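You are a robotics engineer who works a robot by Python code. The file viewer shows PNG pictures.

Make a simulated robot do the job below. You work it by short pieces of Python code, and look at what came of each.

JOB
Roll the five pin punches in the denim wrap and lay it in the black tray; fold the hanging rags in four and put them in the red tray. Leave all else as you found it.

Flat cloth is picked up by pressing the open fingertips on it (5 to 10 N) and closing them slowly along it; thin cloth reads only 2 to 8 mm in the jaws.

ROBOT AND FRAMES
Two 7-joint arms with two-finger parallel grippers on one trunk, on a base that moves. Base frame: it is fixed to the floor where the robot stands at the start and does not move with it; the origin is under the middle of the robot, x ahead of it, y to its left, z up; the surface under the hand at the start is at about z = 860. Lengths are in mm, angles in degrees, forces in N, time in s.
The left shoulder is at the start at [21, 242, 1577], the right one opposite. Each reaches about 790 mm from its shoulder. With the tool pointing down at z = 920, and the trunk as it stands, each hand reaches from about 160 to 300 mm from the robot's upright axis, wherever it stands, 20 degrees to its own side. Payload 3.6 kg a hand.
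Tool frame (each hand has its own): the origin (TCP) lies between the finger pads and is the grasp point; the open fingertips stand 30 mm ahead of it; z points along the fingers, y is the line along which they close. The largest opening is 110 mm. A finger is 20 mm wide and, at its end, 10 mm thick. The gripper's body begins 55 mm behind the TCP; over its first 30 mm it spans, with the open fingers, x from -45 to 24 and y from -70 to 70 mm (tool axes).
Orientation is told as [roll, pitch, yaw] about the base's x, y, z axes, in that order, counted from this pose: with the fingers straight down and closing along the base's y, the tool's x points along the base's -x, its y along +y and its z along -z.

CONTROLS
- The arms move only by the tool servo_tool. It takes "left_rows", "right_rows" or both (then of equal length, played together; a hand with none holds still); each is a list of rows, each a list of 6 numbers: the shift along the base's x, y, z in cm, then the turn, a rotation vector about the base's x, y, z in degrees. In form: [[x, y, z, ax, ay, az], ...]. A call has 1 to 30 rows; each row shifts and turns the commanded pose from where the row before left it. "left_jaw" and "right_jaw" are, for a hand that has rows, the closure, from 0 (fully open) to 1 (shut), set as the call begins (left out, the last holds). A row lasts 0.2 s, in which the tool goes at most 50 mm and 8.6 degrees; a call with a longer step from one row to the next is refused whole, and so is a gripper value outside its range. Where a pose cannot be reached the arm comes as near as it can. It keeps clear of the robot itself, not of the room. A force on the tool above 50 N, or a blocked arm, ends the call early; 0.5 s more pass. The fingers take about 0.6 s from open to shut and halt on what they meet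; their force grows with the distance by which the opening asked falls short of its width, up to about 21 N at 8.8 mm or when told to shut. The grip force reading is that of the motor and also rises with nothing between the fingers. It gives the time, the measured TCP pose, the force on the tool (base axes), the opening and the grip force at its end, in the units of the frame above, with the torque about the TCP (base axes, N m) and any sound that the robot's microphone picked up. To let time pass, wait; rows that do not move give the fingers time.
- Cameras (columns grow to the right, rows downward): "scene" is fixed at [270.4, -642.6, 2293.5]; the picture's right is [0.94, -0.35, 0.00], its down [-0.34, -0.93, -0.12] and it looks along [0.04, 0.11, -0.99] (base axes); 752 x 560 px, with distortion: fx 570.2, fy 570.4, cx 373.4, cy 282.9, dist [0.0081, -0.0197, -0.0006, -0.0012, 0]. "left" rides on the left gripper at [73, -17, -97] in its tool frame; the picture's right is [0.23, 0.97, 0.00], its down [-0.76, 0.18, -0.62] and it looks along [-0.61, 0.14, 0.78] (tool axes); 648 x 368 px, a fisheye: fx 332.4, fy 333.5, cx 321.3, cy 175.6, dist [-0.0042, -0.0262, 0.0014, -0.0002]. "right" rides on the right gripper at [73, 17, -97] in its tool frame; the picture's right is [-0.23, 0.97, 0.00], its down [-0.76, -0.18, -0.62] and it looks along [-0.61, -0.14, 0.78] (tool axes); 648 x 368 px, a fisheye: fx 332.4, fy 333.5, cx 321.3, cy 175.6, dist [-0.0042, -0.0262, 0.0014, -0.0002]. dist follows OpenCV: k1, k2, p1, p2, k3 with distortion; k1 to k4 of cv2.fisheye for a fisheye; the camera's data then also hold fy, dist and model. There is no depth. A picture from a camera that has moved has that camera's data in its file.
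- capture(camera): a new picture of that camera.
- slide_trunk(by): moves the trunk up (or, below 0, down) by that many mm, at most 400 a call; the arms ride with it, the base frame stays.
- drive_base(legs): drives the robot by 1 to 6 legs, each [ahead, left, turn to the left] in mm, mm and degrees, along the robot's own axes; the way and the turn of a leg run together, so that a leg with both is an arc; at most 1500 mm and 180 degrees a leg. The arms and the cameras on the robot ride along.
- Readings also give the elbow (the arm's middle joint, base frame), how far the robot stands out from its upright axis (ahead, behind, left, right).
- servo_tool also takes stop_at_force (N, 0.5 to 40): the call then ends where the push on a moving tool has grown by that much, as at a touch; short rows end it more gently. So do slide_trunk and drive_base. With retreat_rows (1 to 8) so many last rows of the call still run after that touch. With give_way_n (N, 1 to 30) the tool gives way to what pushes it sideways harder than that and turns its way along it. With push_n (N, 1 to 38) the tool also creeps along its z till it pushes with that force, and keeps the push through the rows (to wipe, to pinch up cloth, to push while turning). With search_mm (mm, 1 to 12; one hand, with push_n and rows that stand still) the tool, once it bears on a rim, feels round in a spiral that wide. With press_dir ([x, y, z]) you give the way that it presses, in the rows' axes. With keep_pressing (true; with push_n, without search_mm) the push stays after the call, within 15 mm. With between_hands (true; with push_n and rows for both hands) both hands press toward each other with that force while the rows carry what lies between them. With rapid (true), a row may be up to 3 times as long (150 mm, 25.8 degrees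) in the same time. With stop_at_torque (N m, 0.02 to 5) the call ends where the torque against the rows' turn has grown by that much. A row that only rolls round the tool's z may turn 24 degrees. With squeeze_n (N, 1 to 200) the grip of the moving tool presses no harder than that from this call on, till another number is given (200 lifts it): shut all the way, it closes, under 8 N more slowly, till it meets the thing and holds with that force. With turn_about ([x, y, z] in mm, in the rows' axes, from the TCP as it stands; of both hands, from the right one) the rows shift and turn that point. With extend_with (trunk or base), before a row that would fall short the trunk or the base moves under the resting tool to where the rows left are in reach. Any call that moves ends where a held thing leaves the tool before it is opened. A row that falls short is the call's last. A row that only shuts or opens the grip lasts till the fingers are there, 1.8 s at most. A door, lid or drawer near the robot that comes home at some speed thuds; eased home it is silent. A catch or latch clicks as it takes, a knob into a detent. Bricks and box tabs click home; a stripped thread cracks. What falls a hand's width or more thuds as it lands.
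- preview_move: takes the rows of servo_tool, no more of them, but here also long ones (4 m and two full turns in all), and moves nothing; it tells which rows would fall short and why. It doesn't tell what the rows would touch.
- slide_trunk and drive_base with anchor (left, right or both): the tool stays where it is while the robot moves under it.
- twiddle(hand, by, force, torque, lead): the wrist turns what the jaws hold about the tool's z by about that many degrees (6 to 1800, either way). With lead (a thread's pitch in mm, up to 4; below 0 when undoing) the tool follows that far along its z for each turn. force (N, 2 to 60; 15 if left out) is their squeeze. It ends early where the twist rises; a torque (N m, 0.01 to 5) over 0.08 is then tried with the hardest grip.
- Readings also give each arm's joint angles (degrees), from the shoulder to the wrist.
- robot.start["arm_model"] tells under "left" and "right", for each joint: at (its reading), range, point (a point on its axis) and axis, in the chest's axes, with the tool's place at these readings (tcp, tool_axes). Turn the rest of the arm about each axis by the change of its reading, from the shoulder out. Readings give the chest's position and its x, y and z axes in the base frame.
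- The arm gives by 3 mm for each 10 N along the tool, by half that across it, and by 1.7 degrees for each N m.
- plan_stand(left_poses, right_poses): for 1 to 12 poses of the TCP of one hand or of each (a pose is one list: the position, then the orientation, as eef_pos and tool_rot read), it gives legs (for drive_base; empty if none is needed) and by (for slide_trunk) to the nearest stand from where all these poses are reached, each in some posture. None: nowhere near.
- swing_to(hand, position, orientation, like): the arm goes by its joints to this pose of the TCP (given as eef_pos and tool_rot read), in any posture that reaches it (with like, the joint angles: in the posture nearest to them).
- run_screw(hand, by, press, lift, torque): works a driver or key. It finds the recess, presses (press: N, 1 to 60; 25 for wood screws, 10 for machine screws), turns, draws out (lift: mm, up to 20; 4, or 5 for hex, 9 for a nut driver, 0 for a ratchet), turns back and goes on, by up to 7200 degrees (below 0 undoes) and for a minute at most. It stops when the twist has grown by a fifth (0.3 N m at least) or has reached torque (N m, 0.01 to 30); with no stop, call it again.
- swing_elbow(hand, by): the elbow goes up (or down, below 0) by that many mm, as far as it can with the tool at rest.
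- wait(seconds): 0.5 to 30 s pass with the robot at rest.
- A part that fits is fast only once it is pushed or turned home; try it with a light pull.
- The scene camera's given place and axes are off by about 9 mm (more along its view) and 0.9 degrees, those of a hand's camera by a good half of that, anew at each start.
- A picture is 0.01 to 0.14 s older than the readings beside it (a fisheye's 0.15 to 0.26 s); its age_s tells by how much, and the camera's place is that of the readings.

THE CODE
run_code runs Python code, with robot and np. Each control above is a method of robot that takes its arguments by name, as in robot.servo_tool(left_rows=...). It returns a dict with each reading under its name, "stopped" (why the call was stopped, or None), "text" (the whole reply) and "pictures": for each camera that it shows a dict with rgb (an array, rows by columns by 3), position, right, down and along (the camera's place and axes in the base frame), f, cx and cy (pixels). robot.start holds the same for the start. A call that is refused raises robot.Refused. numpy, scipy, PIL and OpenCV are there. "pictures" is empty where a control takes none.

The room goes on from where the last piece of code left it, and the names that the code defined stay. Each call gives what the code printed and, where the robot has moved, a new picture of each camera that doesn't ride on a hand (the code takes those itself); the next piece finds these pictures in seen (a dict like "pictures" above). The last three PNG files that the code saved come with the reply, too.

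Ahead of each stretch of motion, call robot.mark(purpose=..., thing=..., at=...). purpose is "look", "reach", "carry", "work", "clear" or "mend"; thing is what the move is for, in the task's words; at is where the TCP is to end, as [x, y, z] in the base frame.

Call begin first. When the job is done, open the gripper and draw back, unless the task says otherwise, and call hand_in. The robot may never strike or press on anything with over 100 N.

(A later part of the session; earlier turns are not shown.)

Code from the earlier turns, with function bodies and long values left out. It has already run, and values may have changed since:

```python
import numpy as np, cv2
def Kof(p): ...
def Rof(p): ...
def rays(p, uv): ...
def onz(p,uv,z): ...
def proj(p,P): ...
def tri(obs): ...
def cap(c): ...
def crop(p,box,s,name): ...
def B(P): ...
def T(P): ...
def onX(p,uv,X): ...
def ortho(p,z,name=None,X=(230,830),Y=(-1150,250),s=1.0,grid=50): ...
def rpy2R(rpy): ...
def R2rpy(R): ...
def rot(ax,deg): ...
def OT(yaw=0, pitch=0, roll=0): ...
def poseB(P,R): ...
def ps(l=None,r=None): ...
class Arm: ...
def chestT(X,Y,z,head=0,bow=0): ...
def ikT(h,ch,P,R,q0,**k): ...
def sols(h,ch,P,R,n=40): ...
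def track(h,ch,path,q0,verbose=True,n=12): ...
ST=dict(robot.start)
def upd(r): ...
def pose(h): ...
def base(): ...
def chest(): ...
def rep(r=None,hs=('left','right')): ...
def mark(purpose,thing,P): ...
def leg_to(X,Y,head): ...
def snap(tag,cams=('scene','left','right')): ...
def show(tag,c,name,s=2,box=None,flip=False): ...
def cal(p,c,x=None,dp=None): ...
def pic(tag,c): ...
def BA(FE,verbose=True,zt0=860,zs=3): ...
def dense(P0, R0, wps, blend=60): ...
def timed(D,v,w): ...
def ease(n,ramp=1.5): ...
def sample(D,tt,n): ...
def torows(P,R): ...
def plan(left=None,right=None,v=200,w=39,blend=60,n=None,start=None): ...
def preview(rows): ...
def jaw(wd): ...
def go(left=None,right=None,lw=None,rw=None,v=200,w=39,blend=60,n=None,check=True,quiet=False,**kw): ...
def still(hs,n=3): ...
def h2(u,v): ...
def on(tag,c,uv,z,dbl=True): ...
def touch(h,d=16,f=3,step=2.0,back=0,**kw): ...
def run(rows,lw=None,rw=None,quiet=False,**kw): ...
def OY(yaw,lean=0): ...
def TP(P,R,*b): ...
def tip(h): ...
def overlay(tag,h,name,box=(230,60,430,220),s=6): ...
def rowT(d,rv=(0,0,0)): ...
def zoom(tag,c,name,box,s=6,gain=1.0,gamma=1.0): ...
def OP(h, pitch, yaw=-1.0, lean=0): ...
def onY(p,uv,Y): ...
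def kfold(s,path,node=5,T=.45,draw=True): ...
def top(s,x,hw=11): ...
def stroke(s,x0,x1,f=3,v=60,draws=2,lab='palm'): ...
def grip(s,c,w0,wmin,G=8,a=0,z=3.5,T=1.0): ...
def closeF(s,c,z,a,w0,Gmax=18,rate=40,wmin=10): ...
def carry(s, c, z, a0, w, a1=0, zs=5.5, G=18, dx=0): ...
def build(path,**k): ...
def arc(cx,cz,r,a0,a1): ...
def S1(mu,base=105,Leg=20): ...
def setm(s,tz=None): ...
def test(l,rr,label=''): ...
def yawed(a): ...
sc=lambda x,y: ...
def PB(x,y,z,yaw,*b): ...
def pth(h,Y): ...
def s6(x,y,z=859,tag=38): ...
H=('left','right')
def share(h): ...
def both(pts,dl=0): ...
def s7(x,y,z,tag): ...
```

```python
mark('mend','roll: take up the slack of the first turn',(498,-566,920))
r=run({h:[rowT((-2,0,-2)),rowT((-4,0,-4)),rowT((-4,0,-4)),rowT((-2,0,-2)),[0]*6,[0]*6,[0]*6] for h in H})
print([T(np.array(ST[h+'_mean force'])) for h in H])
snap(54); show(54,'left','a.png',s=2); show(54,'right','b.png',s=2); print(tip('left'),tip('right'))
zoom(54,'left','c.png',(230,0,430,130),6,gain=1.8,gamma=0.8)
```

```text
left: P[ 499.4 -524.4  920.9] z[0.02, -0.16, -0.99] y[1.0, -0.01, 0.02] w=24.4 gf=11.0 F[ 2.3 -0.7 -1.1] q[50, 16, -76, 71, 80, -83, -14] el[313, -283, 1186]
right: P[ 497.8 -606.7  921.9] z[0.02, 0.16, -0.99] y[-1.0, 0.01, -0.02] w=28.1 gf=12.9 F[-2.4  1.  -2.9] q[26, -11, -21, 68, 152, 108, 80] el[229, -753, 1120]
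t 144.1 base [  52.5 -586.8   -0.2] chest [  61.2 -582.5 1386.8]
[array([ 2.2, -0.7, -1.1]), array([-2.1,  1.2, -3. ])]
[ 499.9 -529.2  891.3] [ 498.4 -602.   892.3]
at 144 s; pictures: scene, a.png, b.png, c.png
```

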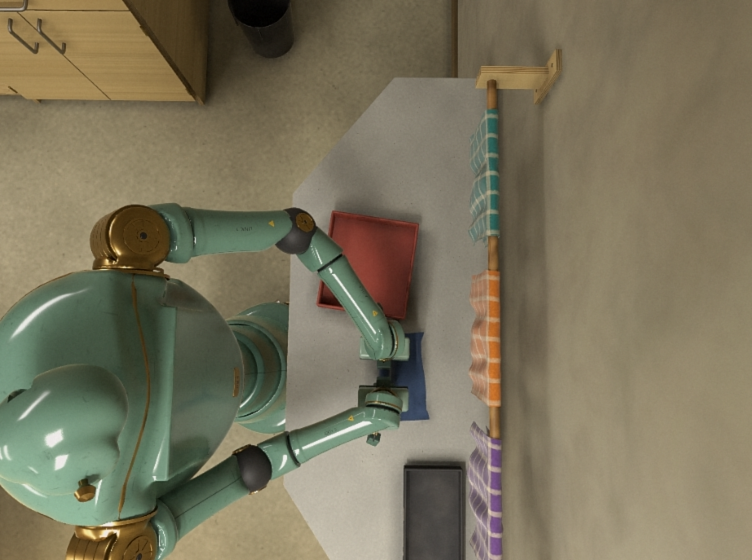

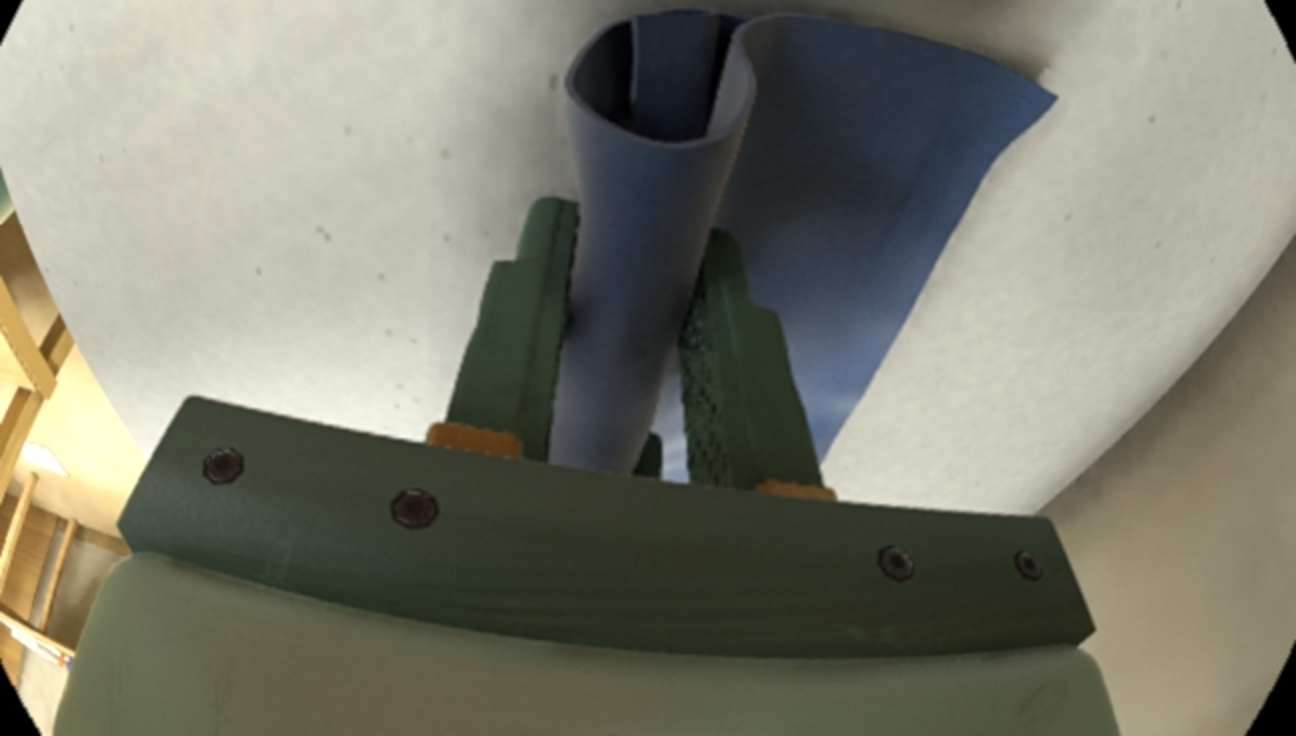

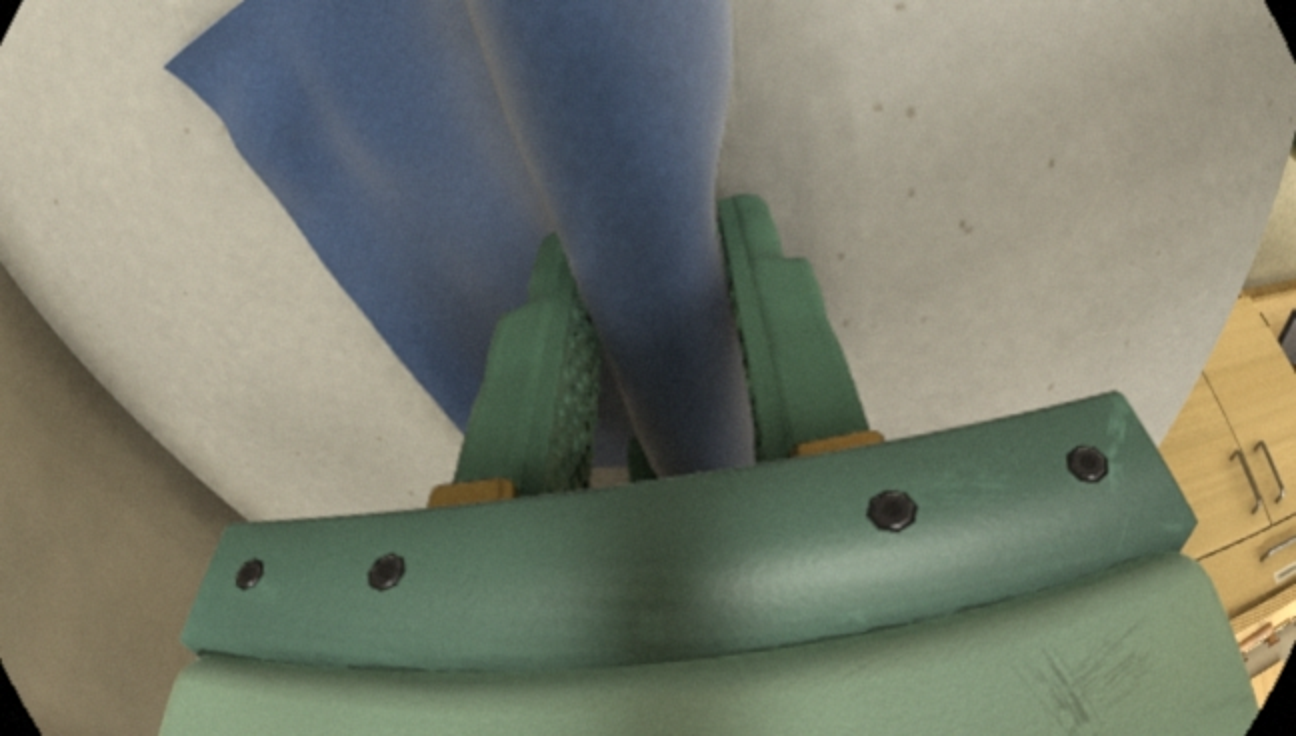

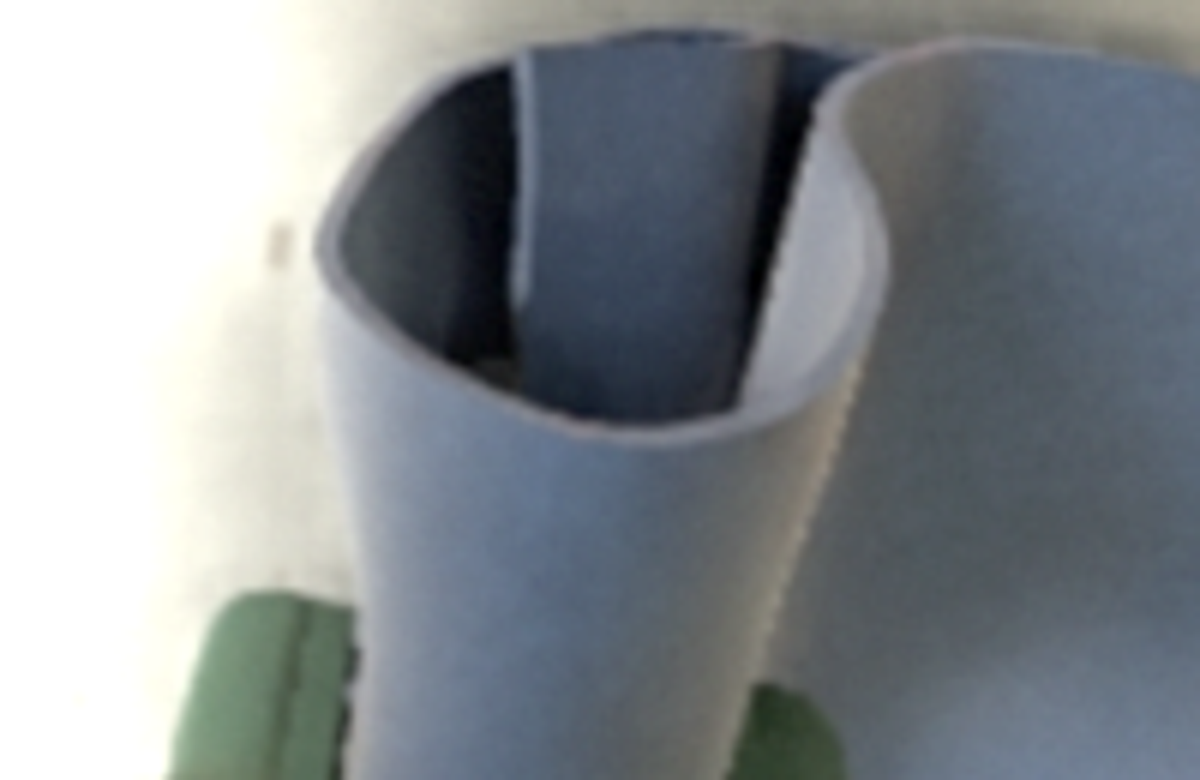

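```python
mark('mend','roll: take up the slack of the first turn',(512,-566,905))
r=run({h:[rowT((3,0,-1.5)),rowT((4,0,-3.5)),rowT((4,0,-4)),rowT((2,0,-4)),rowT((0.5,0,-2)),[0]*6,[0]*6,[0]*6] for h in H})
print([T(np.array(ST[h+'_mean force'])) for h in H])
snap(55); show(55,'left','a.png',s=2); show(55,'right','b.png',s=2); print(tip('left'),tip('right'))
zoom(55,'left','c.png',(230,0,430,130),6,gain=1.8,gamma=0.8)
```

```text
left: P[ 513.  -524.4  906.2] z[0.02, -0.16, -0.99] y[1.0, -0.02, 0.02] w=24.4 gf=12.4 F[ 1.  -0.8 -0.6] q[50, 13, -75, 63, 80, -80, -20] el[315, -298, 1184]
right: P[ 511.3 -606.7  906.9] z[0.02, 0.16, -0.99] y[-1.0, 0.01, -0.02] w=28.1 gf=12.8 F[-1.8  0.8 -2. ] q[29, -11, -21, 60, 156, 102, 82] el[244, -753, 1128]
t 145.8 base [  52.5 -586.8   -0.2] chest [  61.1 -582.6 1386.4]
[array([ 1.3, -0.9, -0.4]), array([-2. ,  1. , -2.2])]
[ 513.5 -529.2  876.6] [ 511.9 -601.9  877.3]
at 146 s; pictures: scene, a.png, b.png, c.png
```

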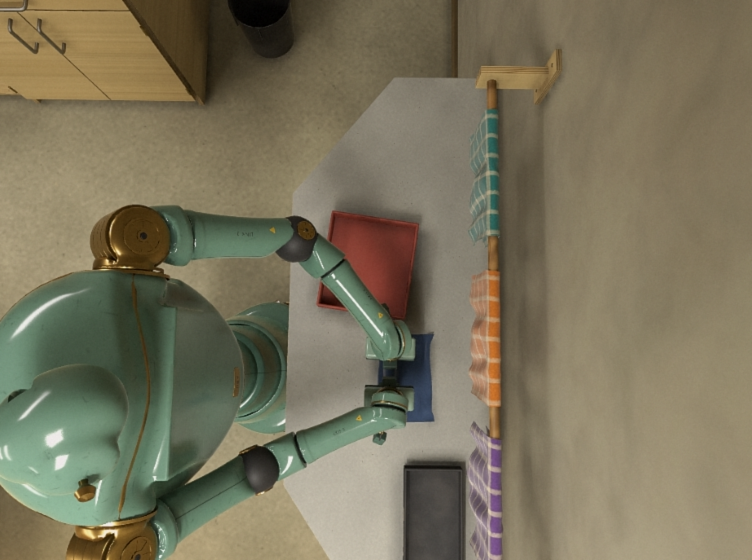

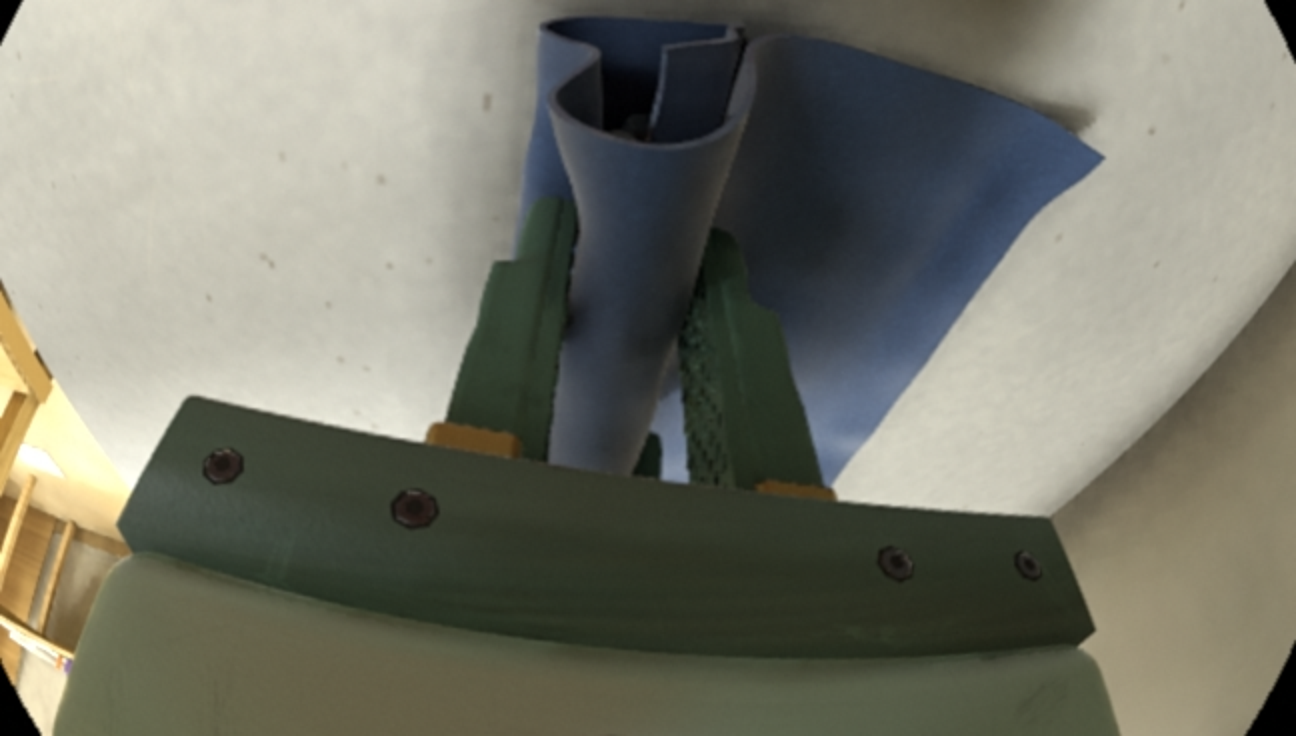

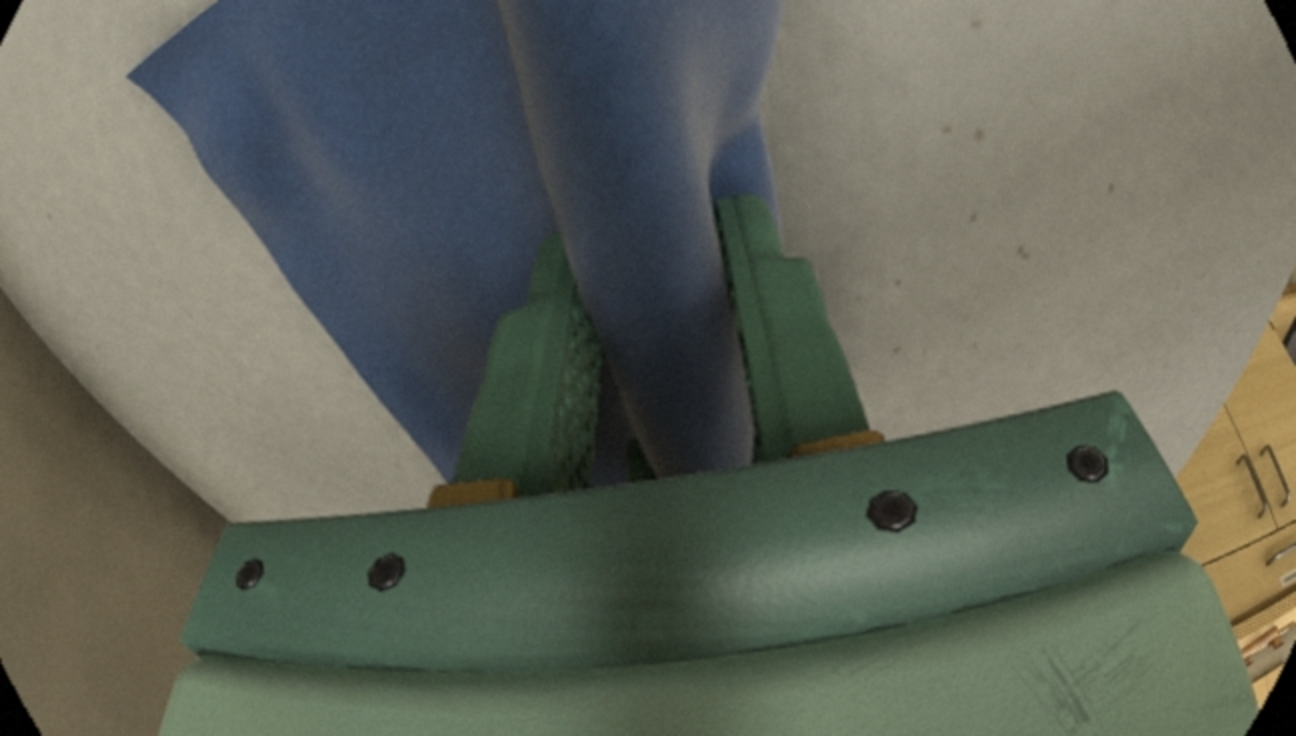

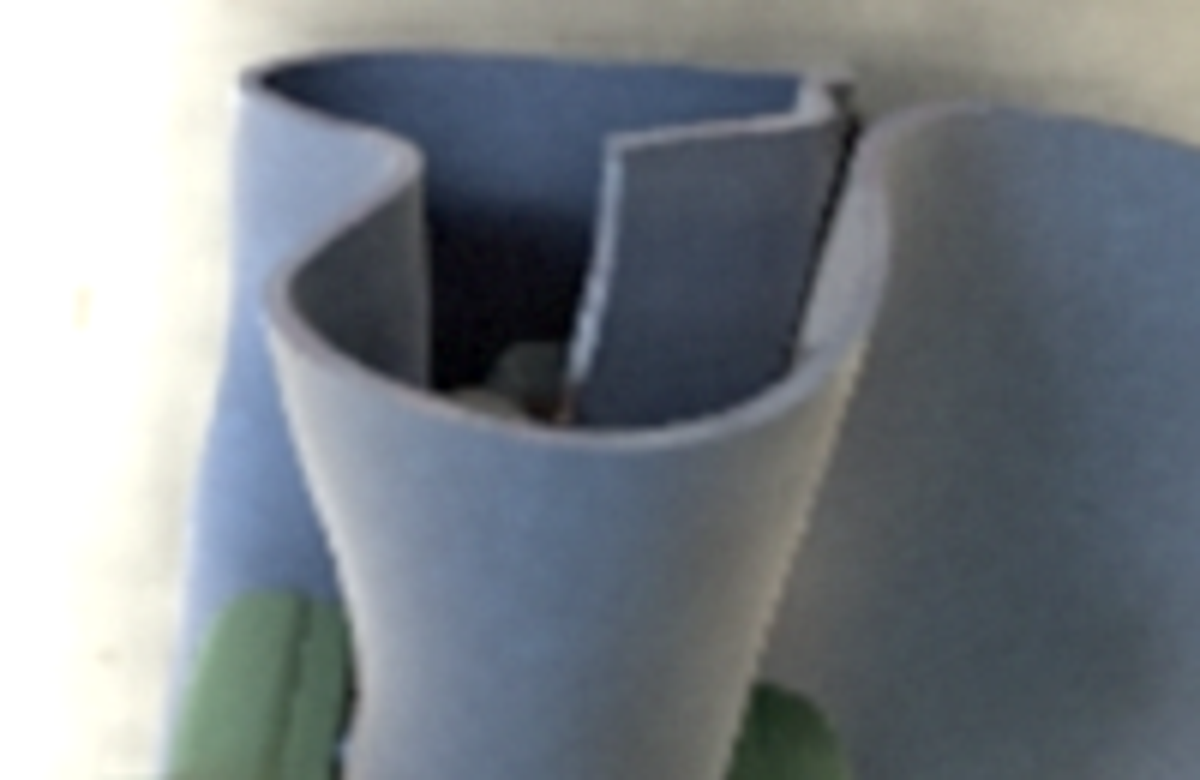

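```python
r=run({'left':[rowT((-3,0,-1.5)),rowT((-2,0,-1))],'right':[rowT((-2,0,-1.5)),rowT((-1.5,0,-1))]},lw=34,rw=34)
r=run({'left':[rowT((-3,0,-1)),rowT((-2,0,0)),[0]*6],'right':[rowT((-3,0,-1)),rowT((-2,0,0)),[0]*6]},lw=45,rw=45)
snap(56); show(56,'left','a.png',s=2); show(56,'right','b.png',s=2); print(tip('left'),tip('right'))
zoom(56,'left','c.png',(230,0,430,130),6,gain=1.8,gamma=0.8)
```

```text
left: P[ 507.2 -524.1  904.3] z[0.01, -0.17, -0.99] y[1.0, -0.01, 0.01] w=34.0 gf=0.2 F[0.6 0.2 3.2] q[49, 14, -75, 65, 80, -80, -19] el[313, -296, 1182]
right: P[ 507.9 -606.9  905.1] z[0.02, 0.16, -0.99] y[-1.0, 0.01, -0.02] w=34.0 gf=0.0 F[-0.2  0.   0.3] q[28, -11, -21, 61, 156, 102, 82] el[241, -753, 1126]
t 147.0 base [  52.5 -586.8   -0.2] chest [  60.9 -582.5 1386.4]
left: P[ 502.6 -523.8  902.9] z[0.01, -0.17, -0.99] y[1.0, -0.01, 0.01] w=45.2 gf=0.3 F[0.4 0.4 0.1] q[48, 14, -75, 66, 79, -80, -18] el[311, -292, 1180]
right: P[ 503.3 -606.8  904.5] z[0.02, 0.16, -0.99] y[-1.0, 0.01, -0.02] w=45.2 gf=0.8 F[0.1 0.4 1.2] q[27, -11, -21, 62, 156, 102, 82] el[236, -753, 1123]
t 147.7 base [  52.5 -586.8   -0.2] chest [  60.8 -582.4 1386.4]
[ 502.9 -528.7  873.3] [ 503.9 -602.1  874.9]
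at 148 s; pictures: scene, a.png, b.png, c.png
```

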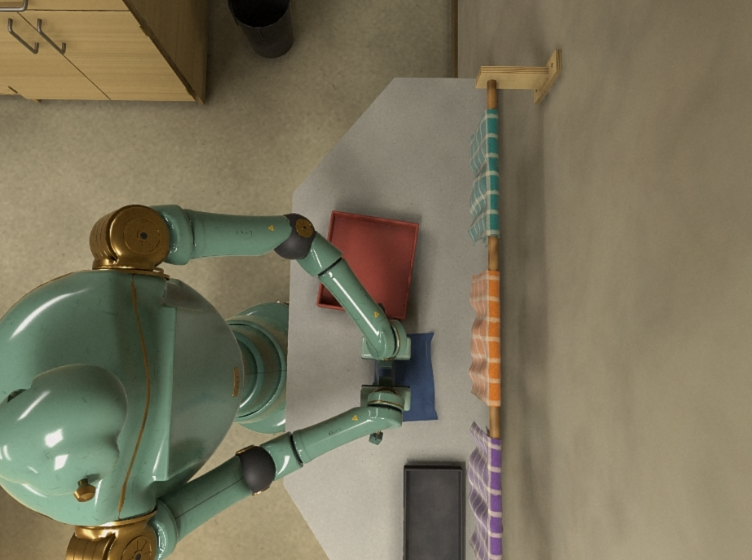

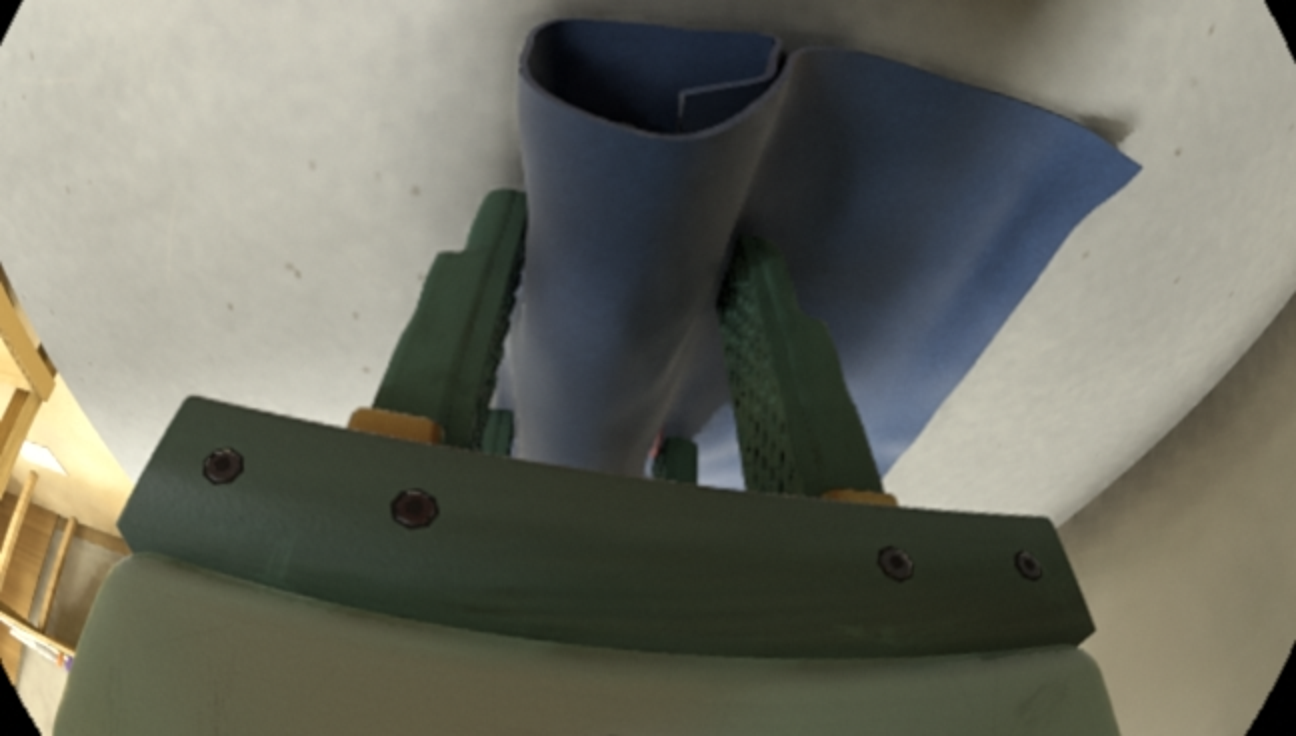

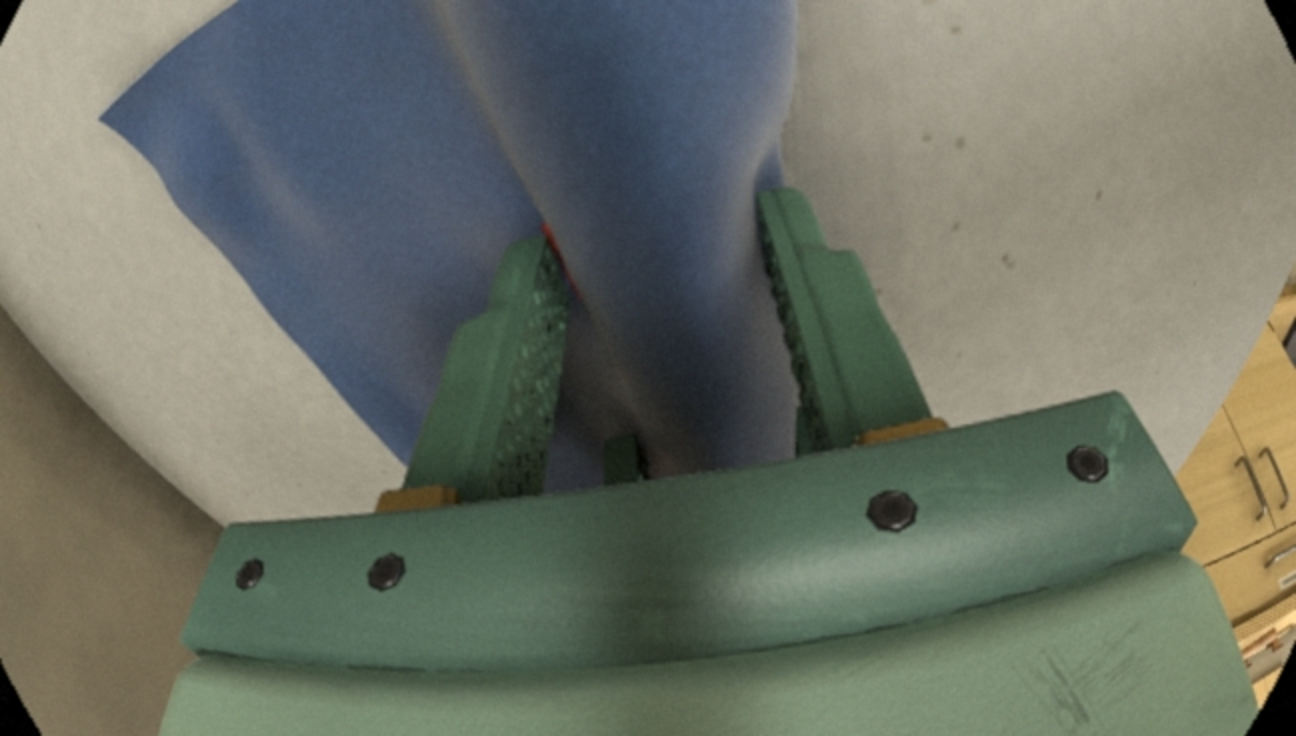

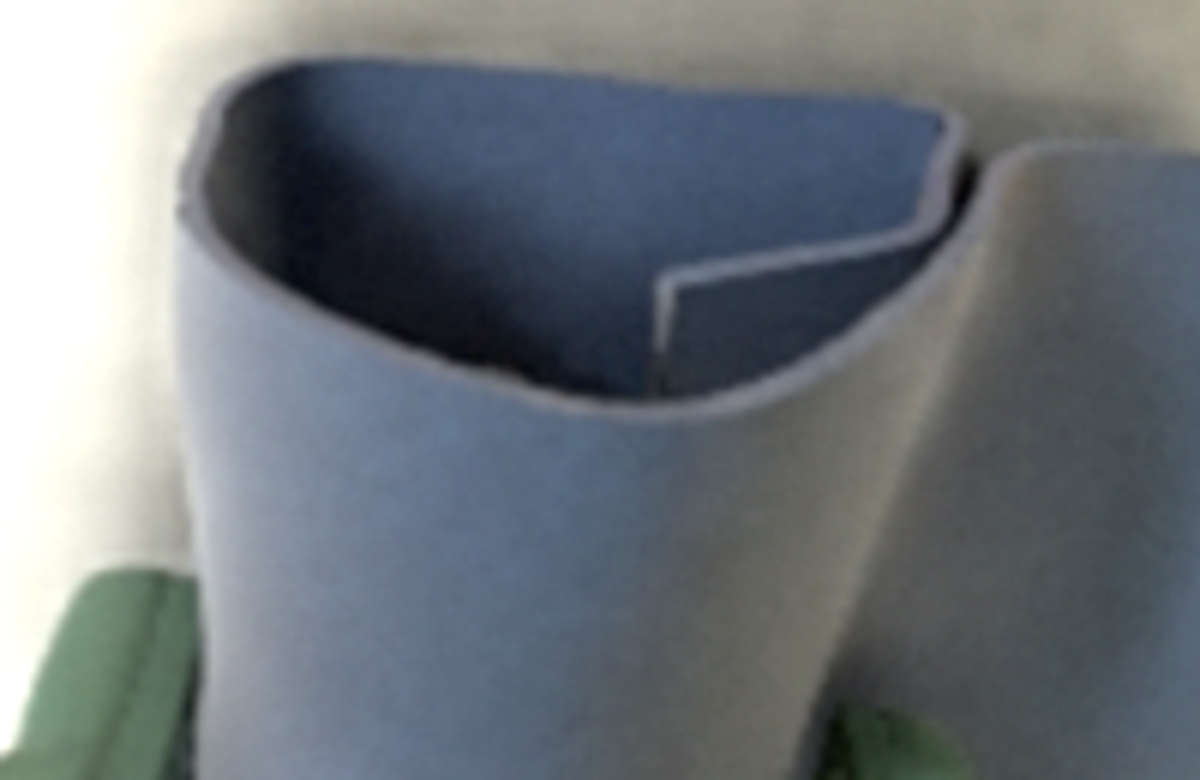

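```python
zoom(56,'right','a.png',(240,80,340,180),9,gain=1.5,gamma=0.8)
zoom(56,'left','b.png',(290,180,390,250),10,gain=1.3,gamma=0.8)
for z in (868,872,876,880,884):
    print(z,on(56,'right',[(545,225),(578,297)],z).tolist(),on(56,'left',[(659,437),(655,455)],z).tolist())
```

```text
868 [[528.2648375534468, -612.7070858163604, 868.0], [527.6483592481375, -589.570900530615, 868.0]] [[529.7419893591624, -613.7511244018434, 868.0], [530.8751263912709, -624.7194112040105, 868.0]]
872 [[526.8995876238025, -615.4294926344515, 872.0], [526.303560713764, -593.0608400684525, 872.0]] [[528.4318386013184, -608.0100983481417, 872.0], [529.5280639237769, -618.6210954260055, 872.0]]
876 [[525.5343376941582, -618.1518994525426, 876.0], [524.9587621793905, -596.5507796062901, 876.0]] [[527.1216878434745, -602.2690722944402, 876.0], [528.181001456283, -612.5227796480004, 876.0]]
880 [[524.1690877645138, -620.8743062706336, 880.0], [523.6139636450171, -600.0407191441276, 880.0]] [[525.8115370856306, -596.5280462407385, 880.0], [526.833938988789, -606.4244638699954, 880.0]]
884 [[522.8038378348696, -623.5967130887248, 884.0], [522.2691651106437, -603.5306586819651, 884.0]] [[524.5013863277866, -590.7870201870369, 884.0], [525.486876521295, -600.3261480919904, 884.0]]
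at 148 s; pictures: a.png, b.png
```

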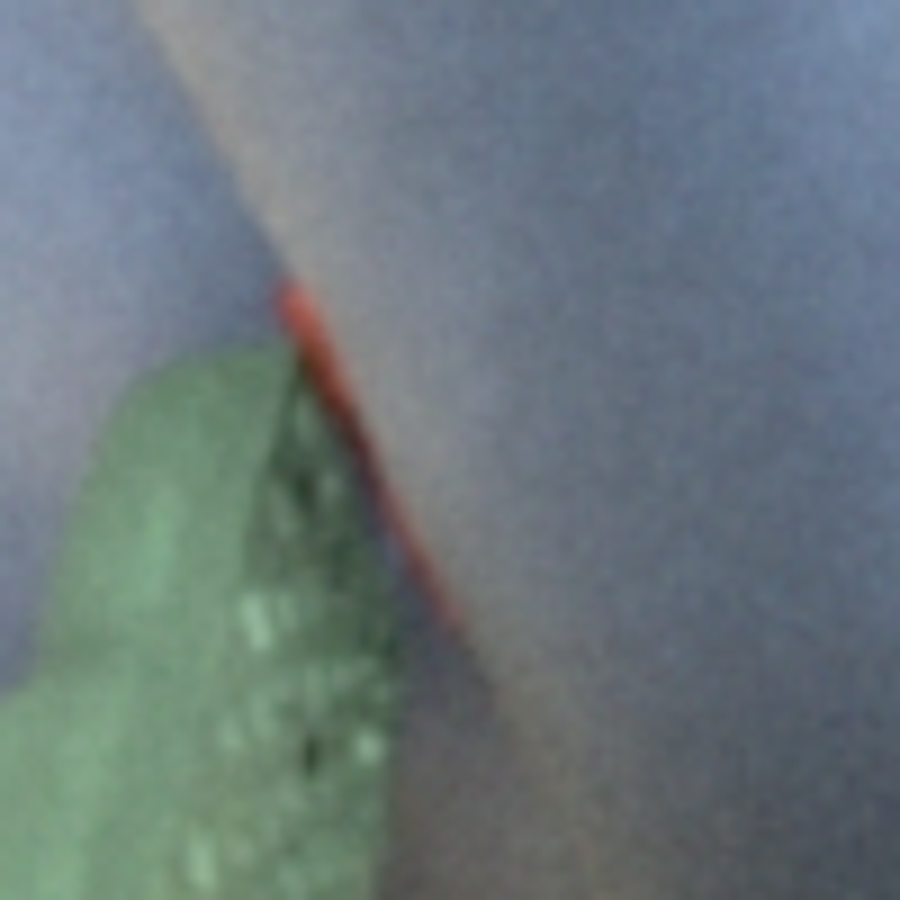

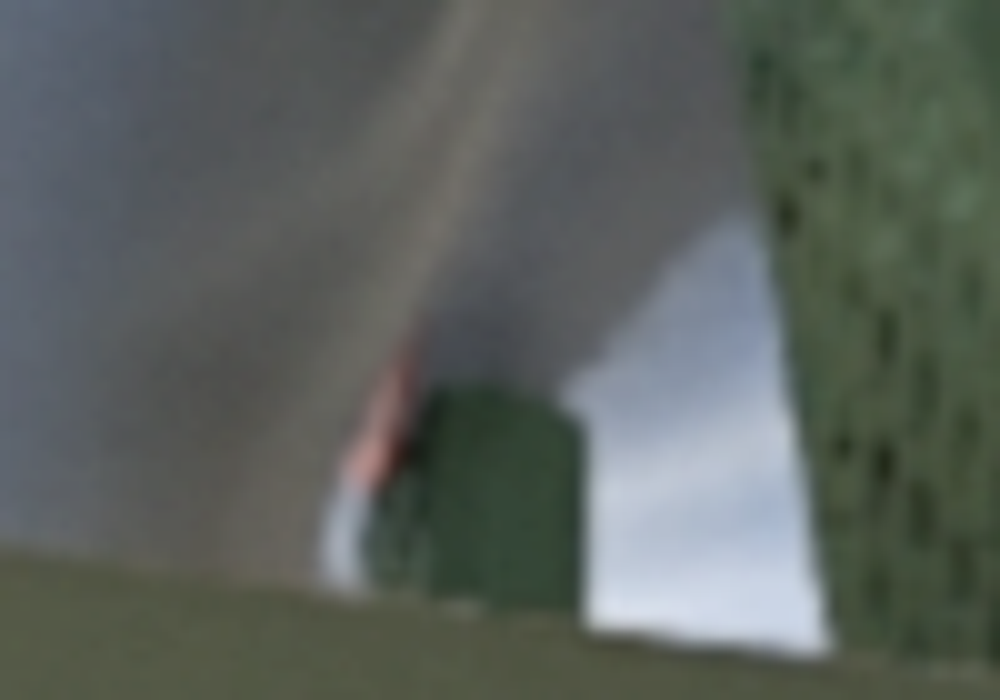

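```python
r=run({'right':[rowT((0,0,0.5)),[0]*6]},rw=55)
snap(57); show(57,'left','a.png',s=2); show(57,'right','b.png',s=2); print(tip('left'),tip('right'))
zoom(57,'right','c.png',(240,80,340,180),9,gain=1.5,gamma=0.8)
```

```text
right: P[ 502.9 -606.9  904.4] z[0.02, 0.16, -0.99] y[-1.0, 0.01, -0.02] w=55.1 gf=0.1 F[-0.   0.1  0. ] q[27, -11, -21, 62, 156, 103, 82] el[236, -753, 1123]
t 148.5 base [  52.5 -586.8   -0.2] chest [  60.9 -582.5 1386.4]
[ 503.1 -528.9  873.3] [ 503.5 -602.2  874.8]
at 149 s; pictures: scene, a.png, b.png, c.png
```

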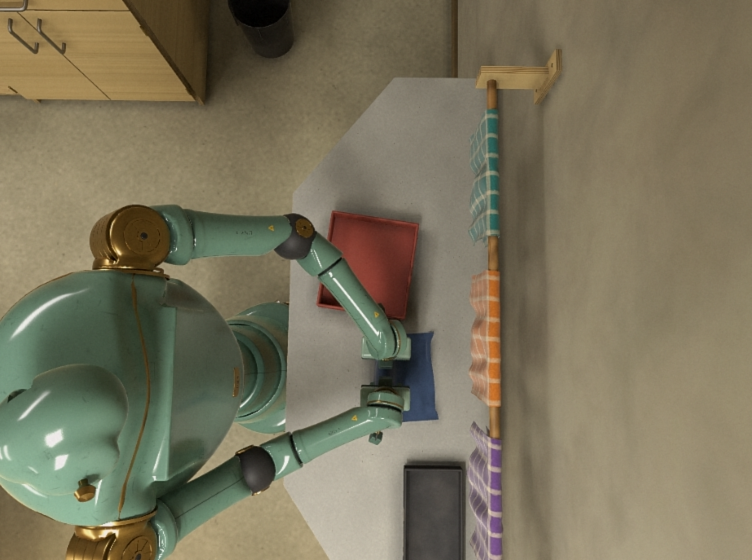

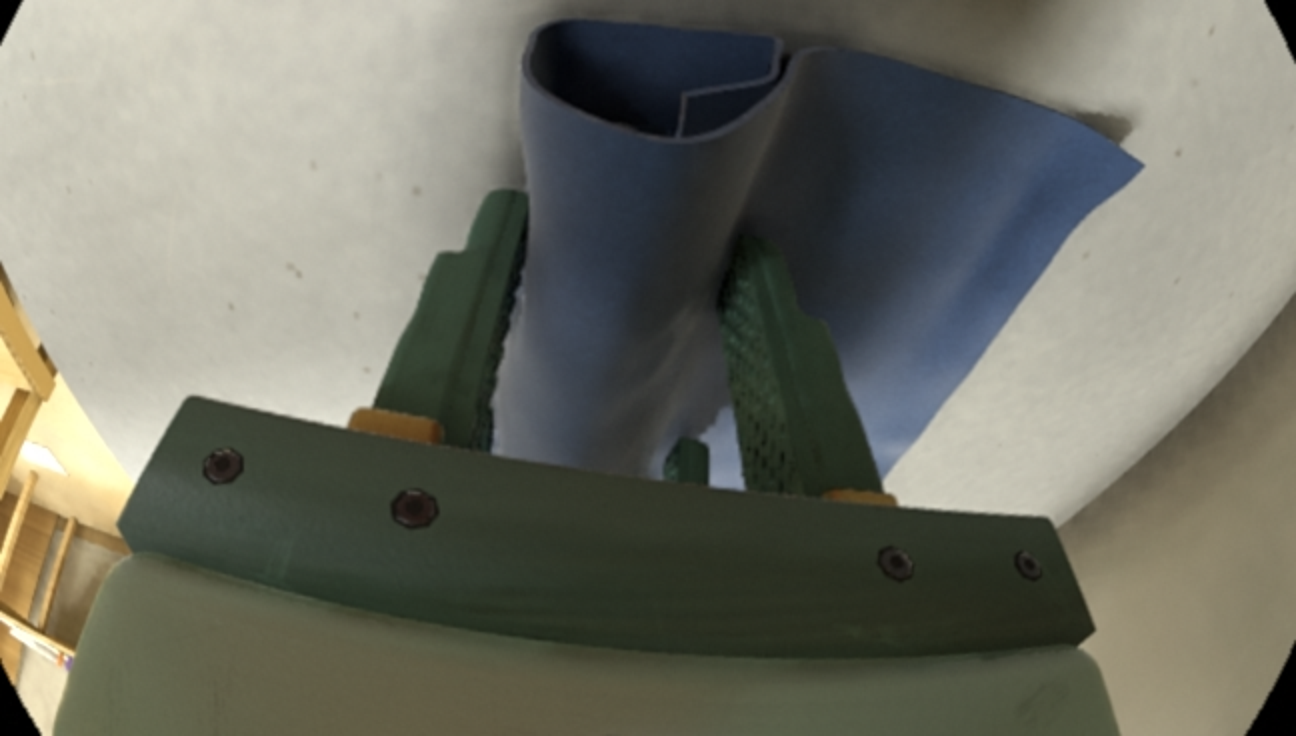

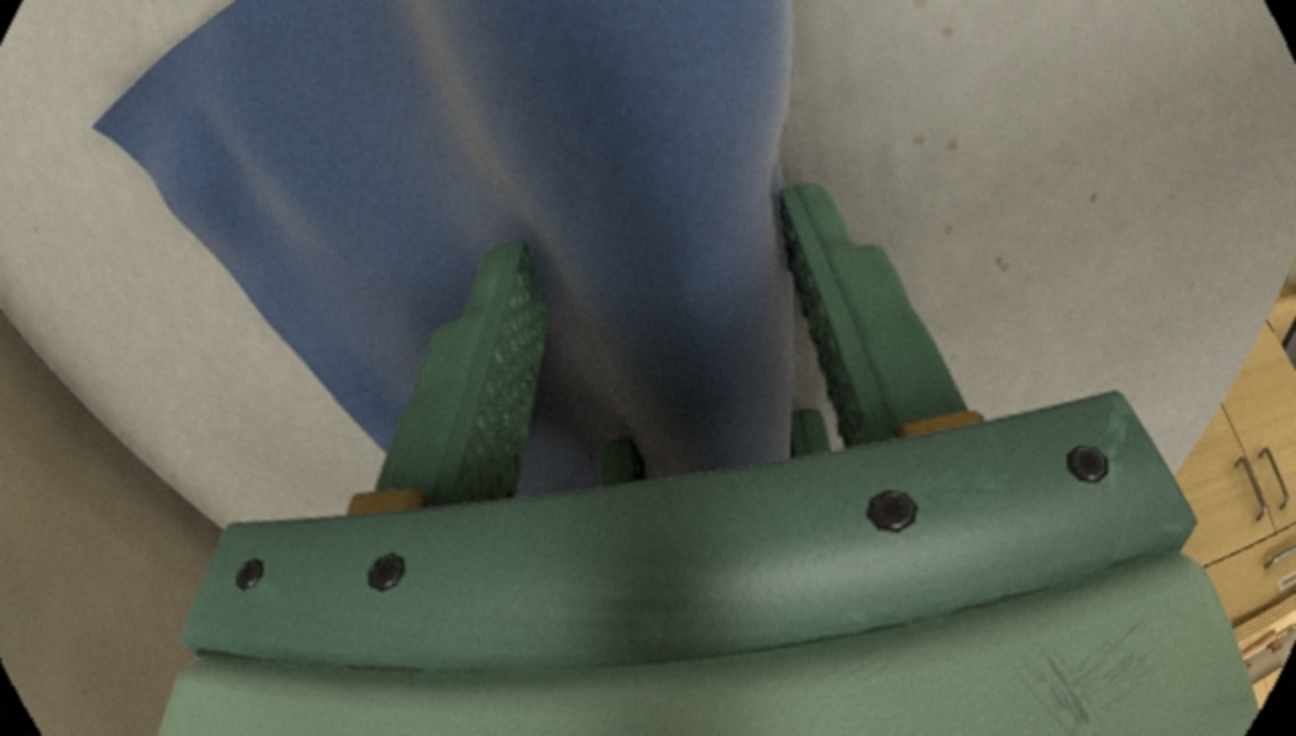

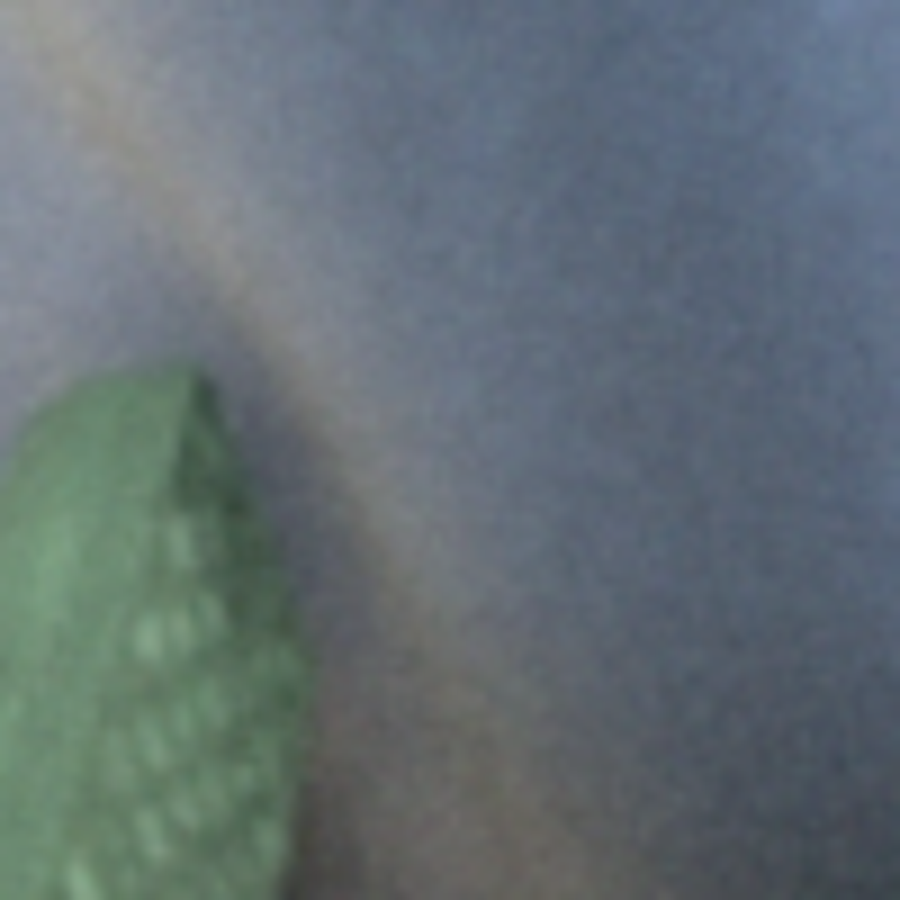

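```python
RLs=OP('left',0.5,lean=-9); RRs=OP('right',1,lean=-9)
mark('work','roll: draw the tail to snug the first turn',(520,-566,893))
r=go(left=[TP((499,-529,873),RLs),TP((497,-529,864.5),RLs)],right=[TP((499,-602,874),RRs),TP((497,-602,865.5),RRs)],v=40,lw=108,rw=108,quiet=True)
r=run(still(H,3),push_n=3)
r=run({h:[rowT((2,0,0))]+[rowT((4,0,0))]*5+[[0]*6] for h in H},push_n=3)
snap(58); show(58,'left','a.png',s=2); show(58,'right','b.png',s=2); print(tip('left'),tip('right'))
zoom(58,'left','c.png',(200,0,400,130),6,gain=1.8,gamma=0.8)
```

```text
left: P[ 496.8 -525.6  890.9] z[-0.01, -0.15, -0.99] y[1.0, -0.02, -0.01] w=107.9 gf=0.1 F[-0.3  0.1  0.3] q[48, 12, -76, 63, 79, -80, -20] el[309, -300, 1177]
right: P[ 497.2 -606.6  892.1] z[-0.01, 0.16, -0.99] y[-1.0, 0.02, 0.01] w=107.6 gf=0.2 F[-0.4 -0.3  0.1] q[27, -12, -20, 59, 156, 101, 82] el[236, -750, 1124]
t 150.6 base [  52.5 -586.8   -0.2] chest [  60.9 -582.5 1386.4]
left: P[ 518.4 -525.7  889.8] z[-0.0, -0.15, -0.99] y[1.0, -0.02, 0.0] w=107.6 gf=0.1 F[-1.   0.5  3.3] q[49, 9, -75, 55, 80, -78, -25] el[316, -319, 1182]
right: P[ 519.1 -605.3  891.2] z[-0.01, 0.16, -0.99] y[-1.0, 0.02, 0.01] w=107.6 gf=0.0 F[-0.9 -0.2  2.7] q[32, -14, -17, 50, 157, 96, 83] el[259, -742, 1142]
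t 152.2 base [  52.5 -586.8   -0.2] chest [  60.2 -582.4 1386.6]
[ 518.3 -530.2  860.1] [ 518.8 -600.6  861.6]
at 152 s; pictures: scene, a.png, b.png, c.png
```

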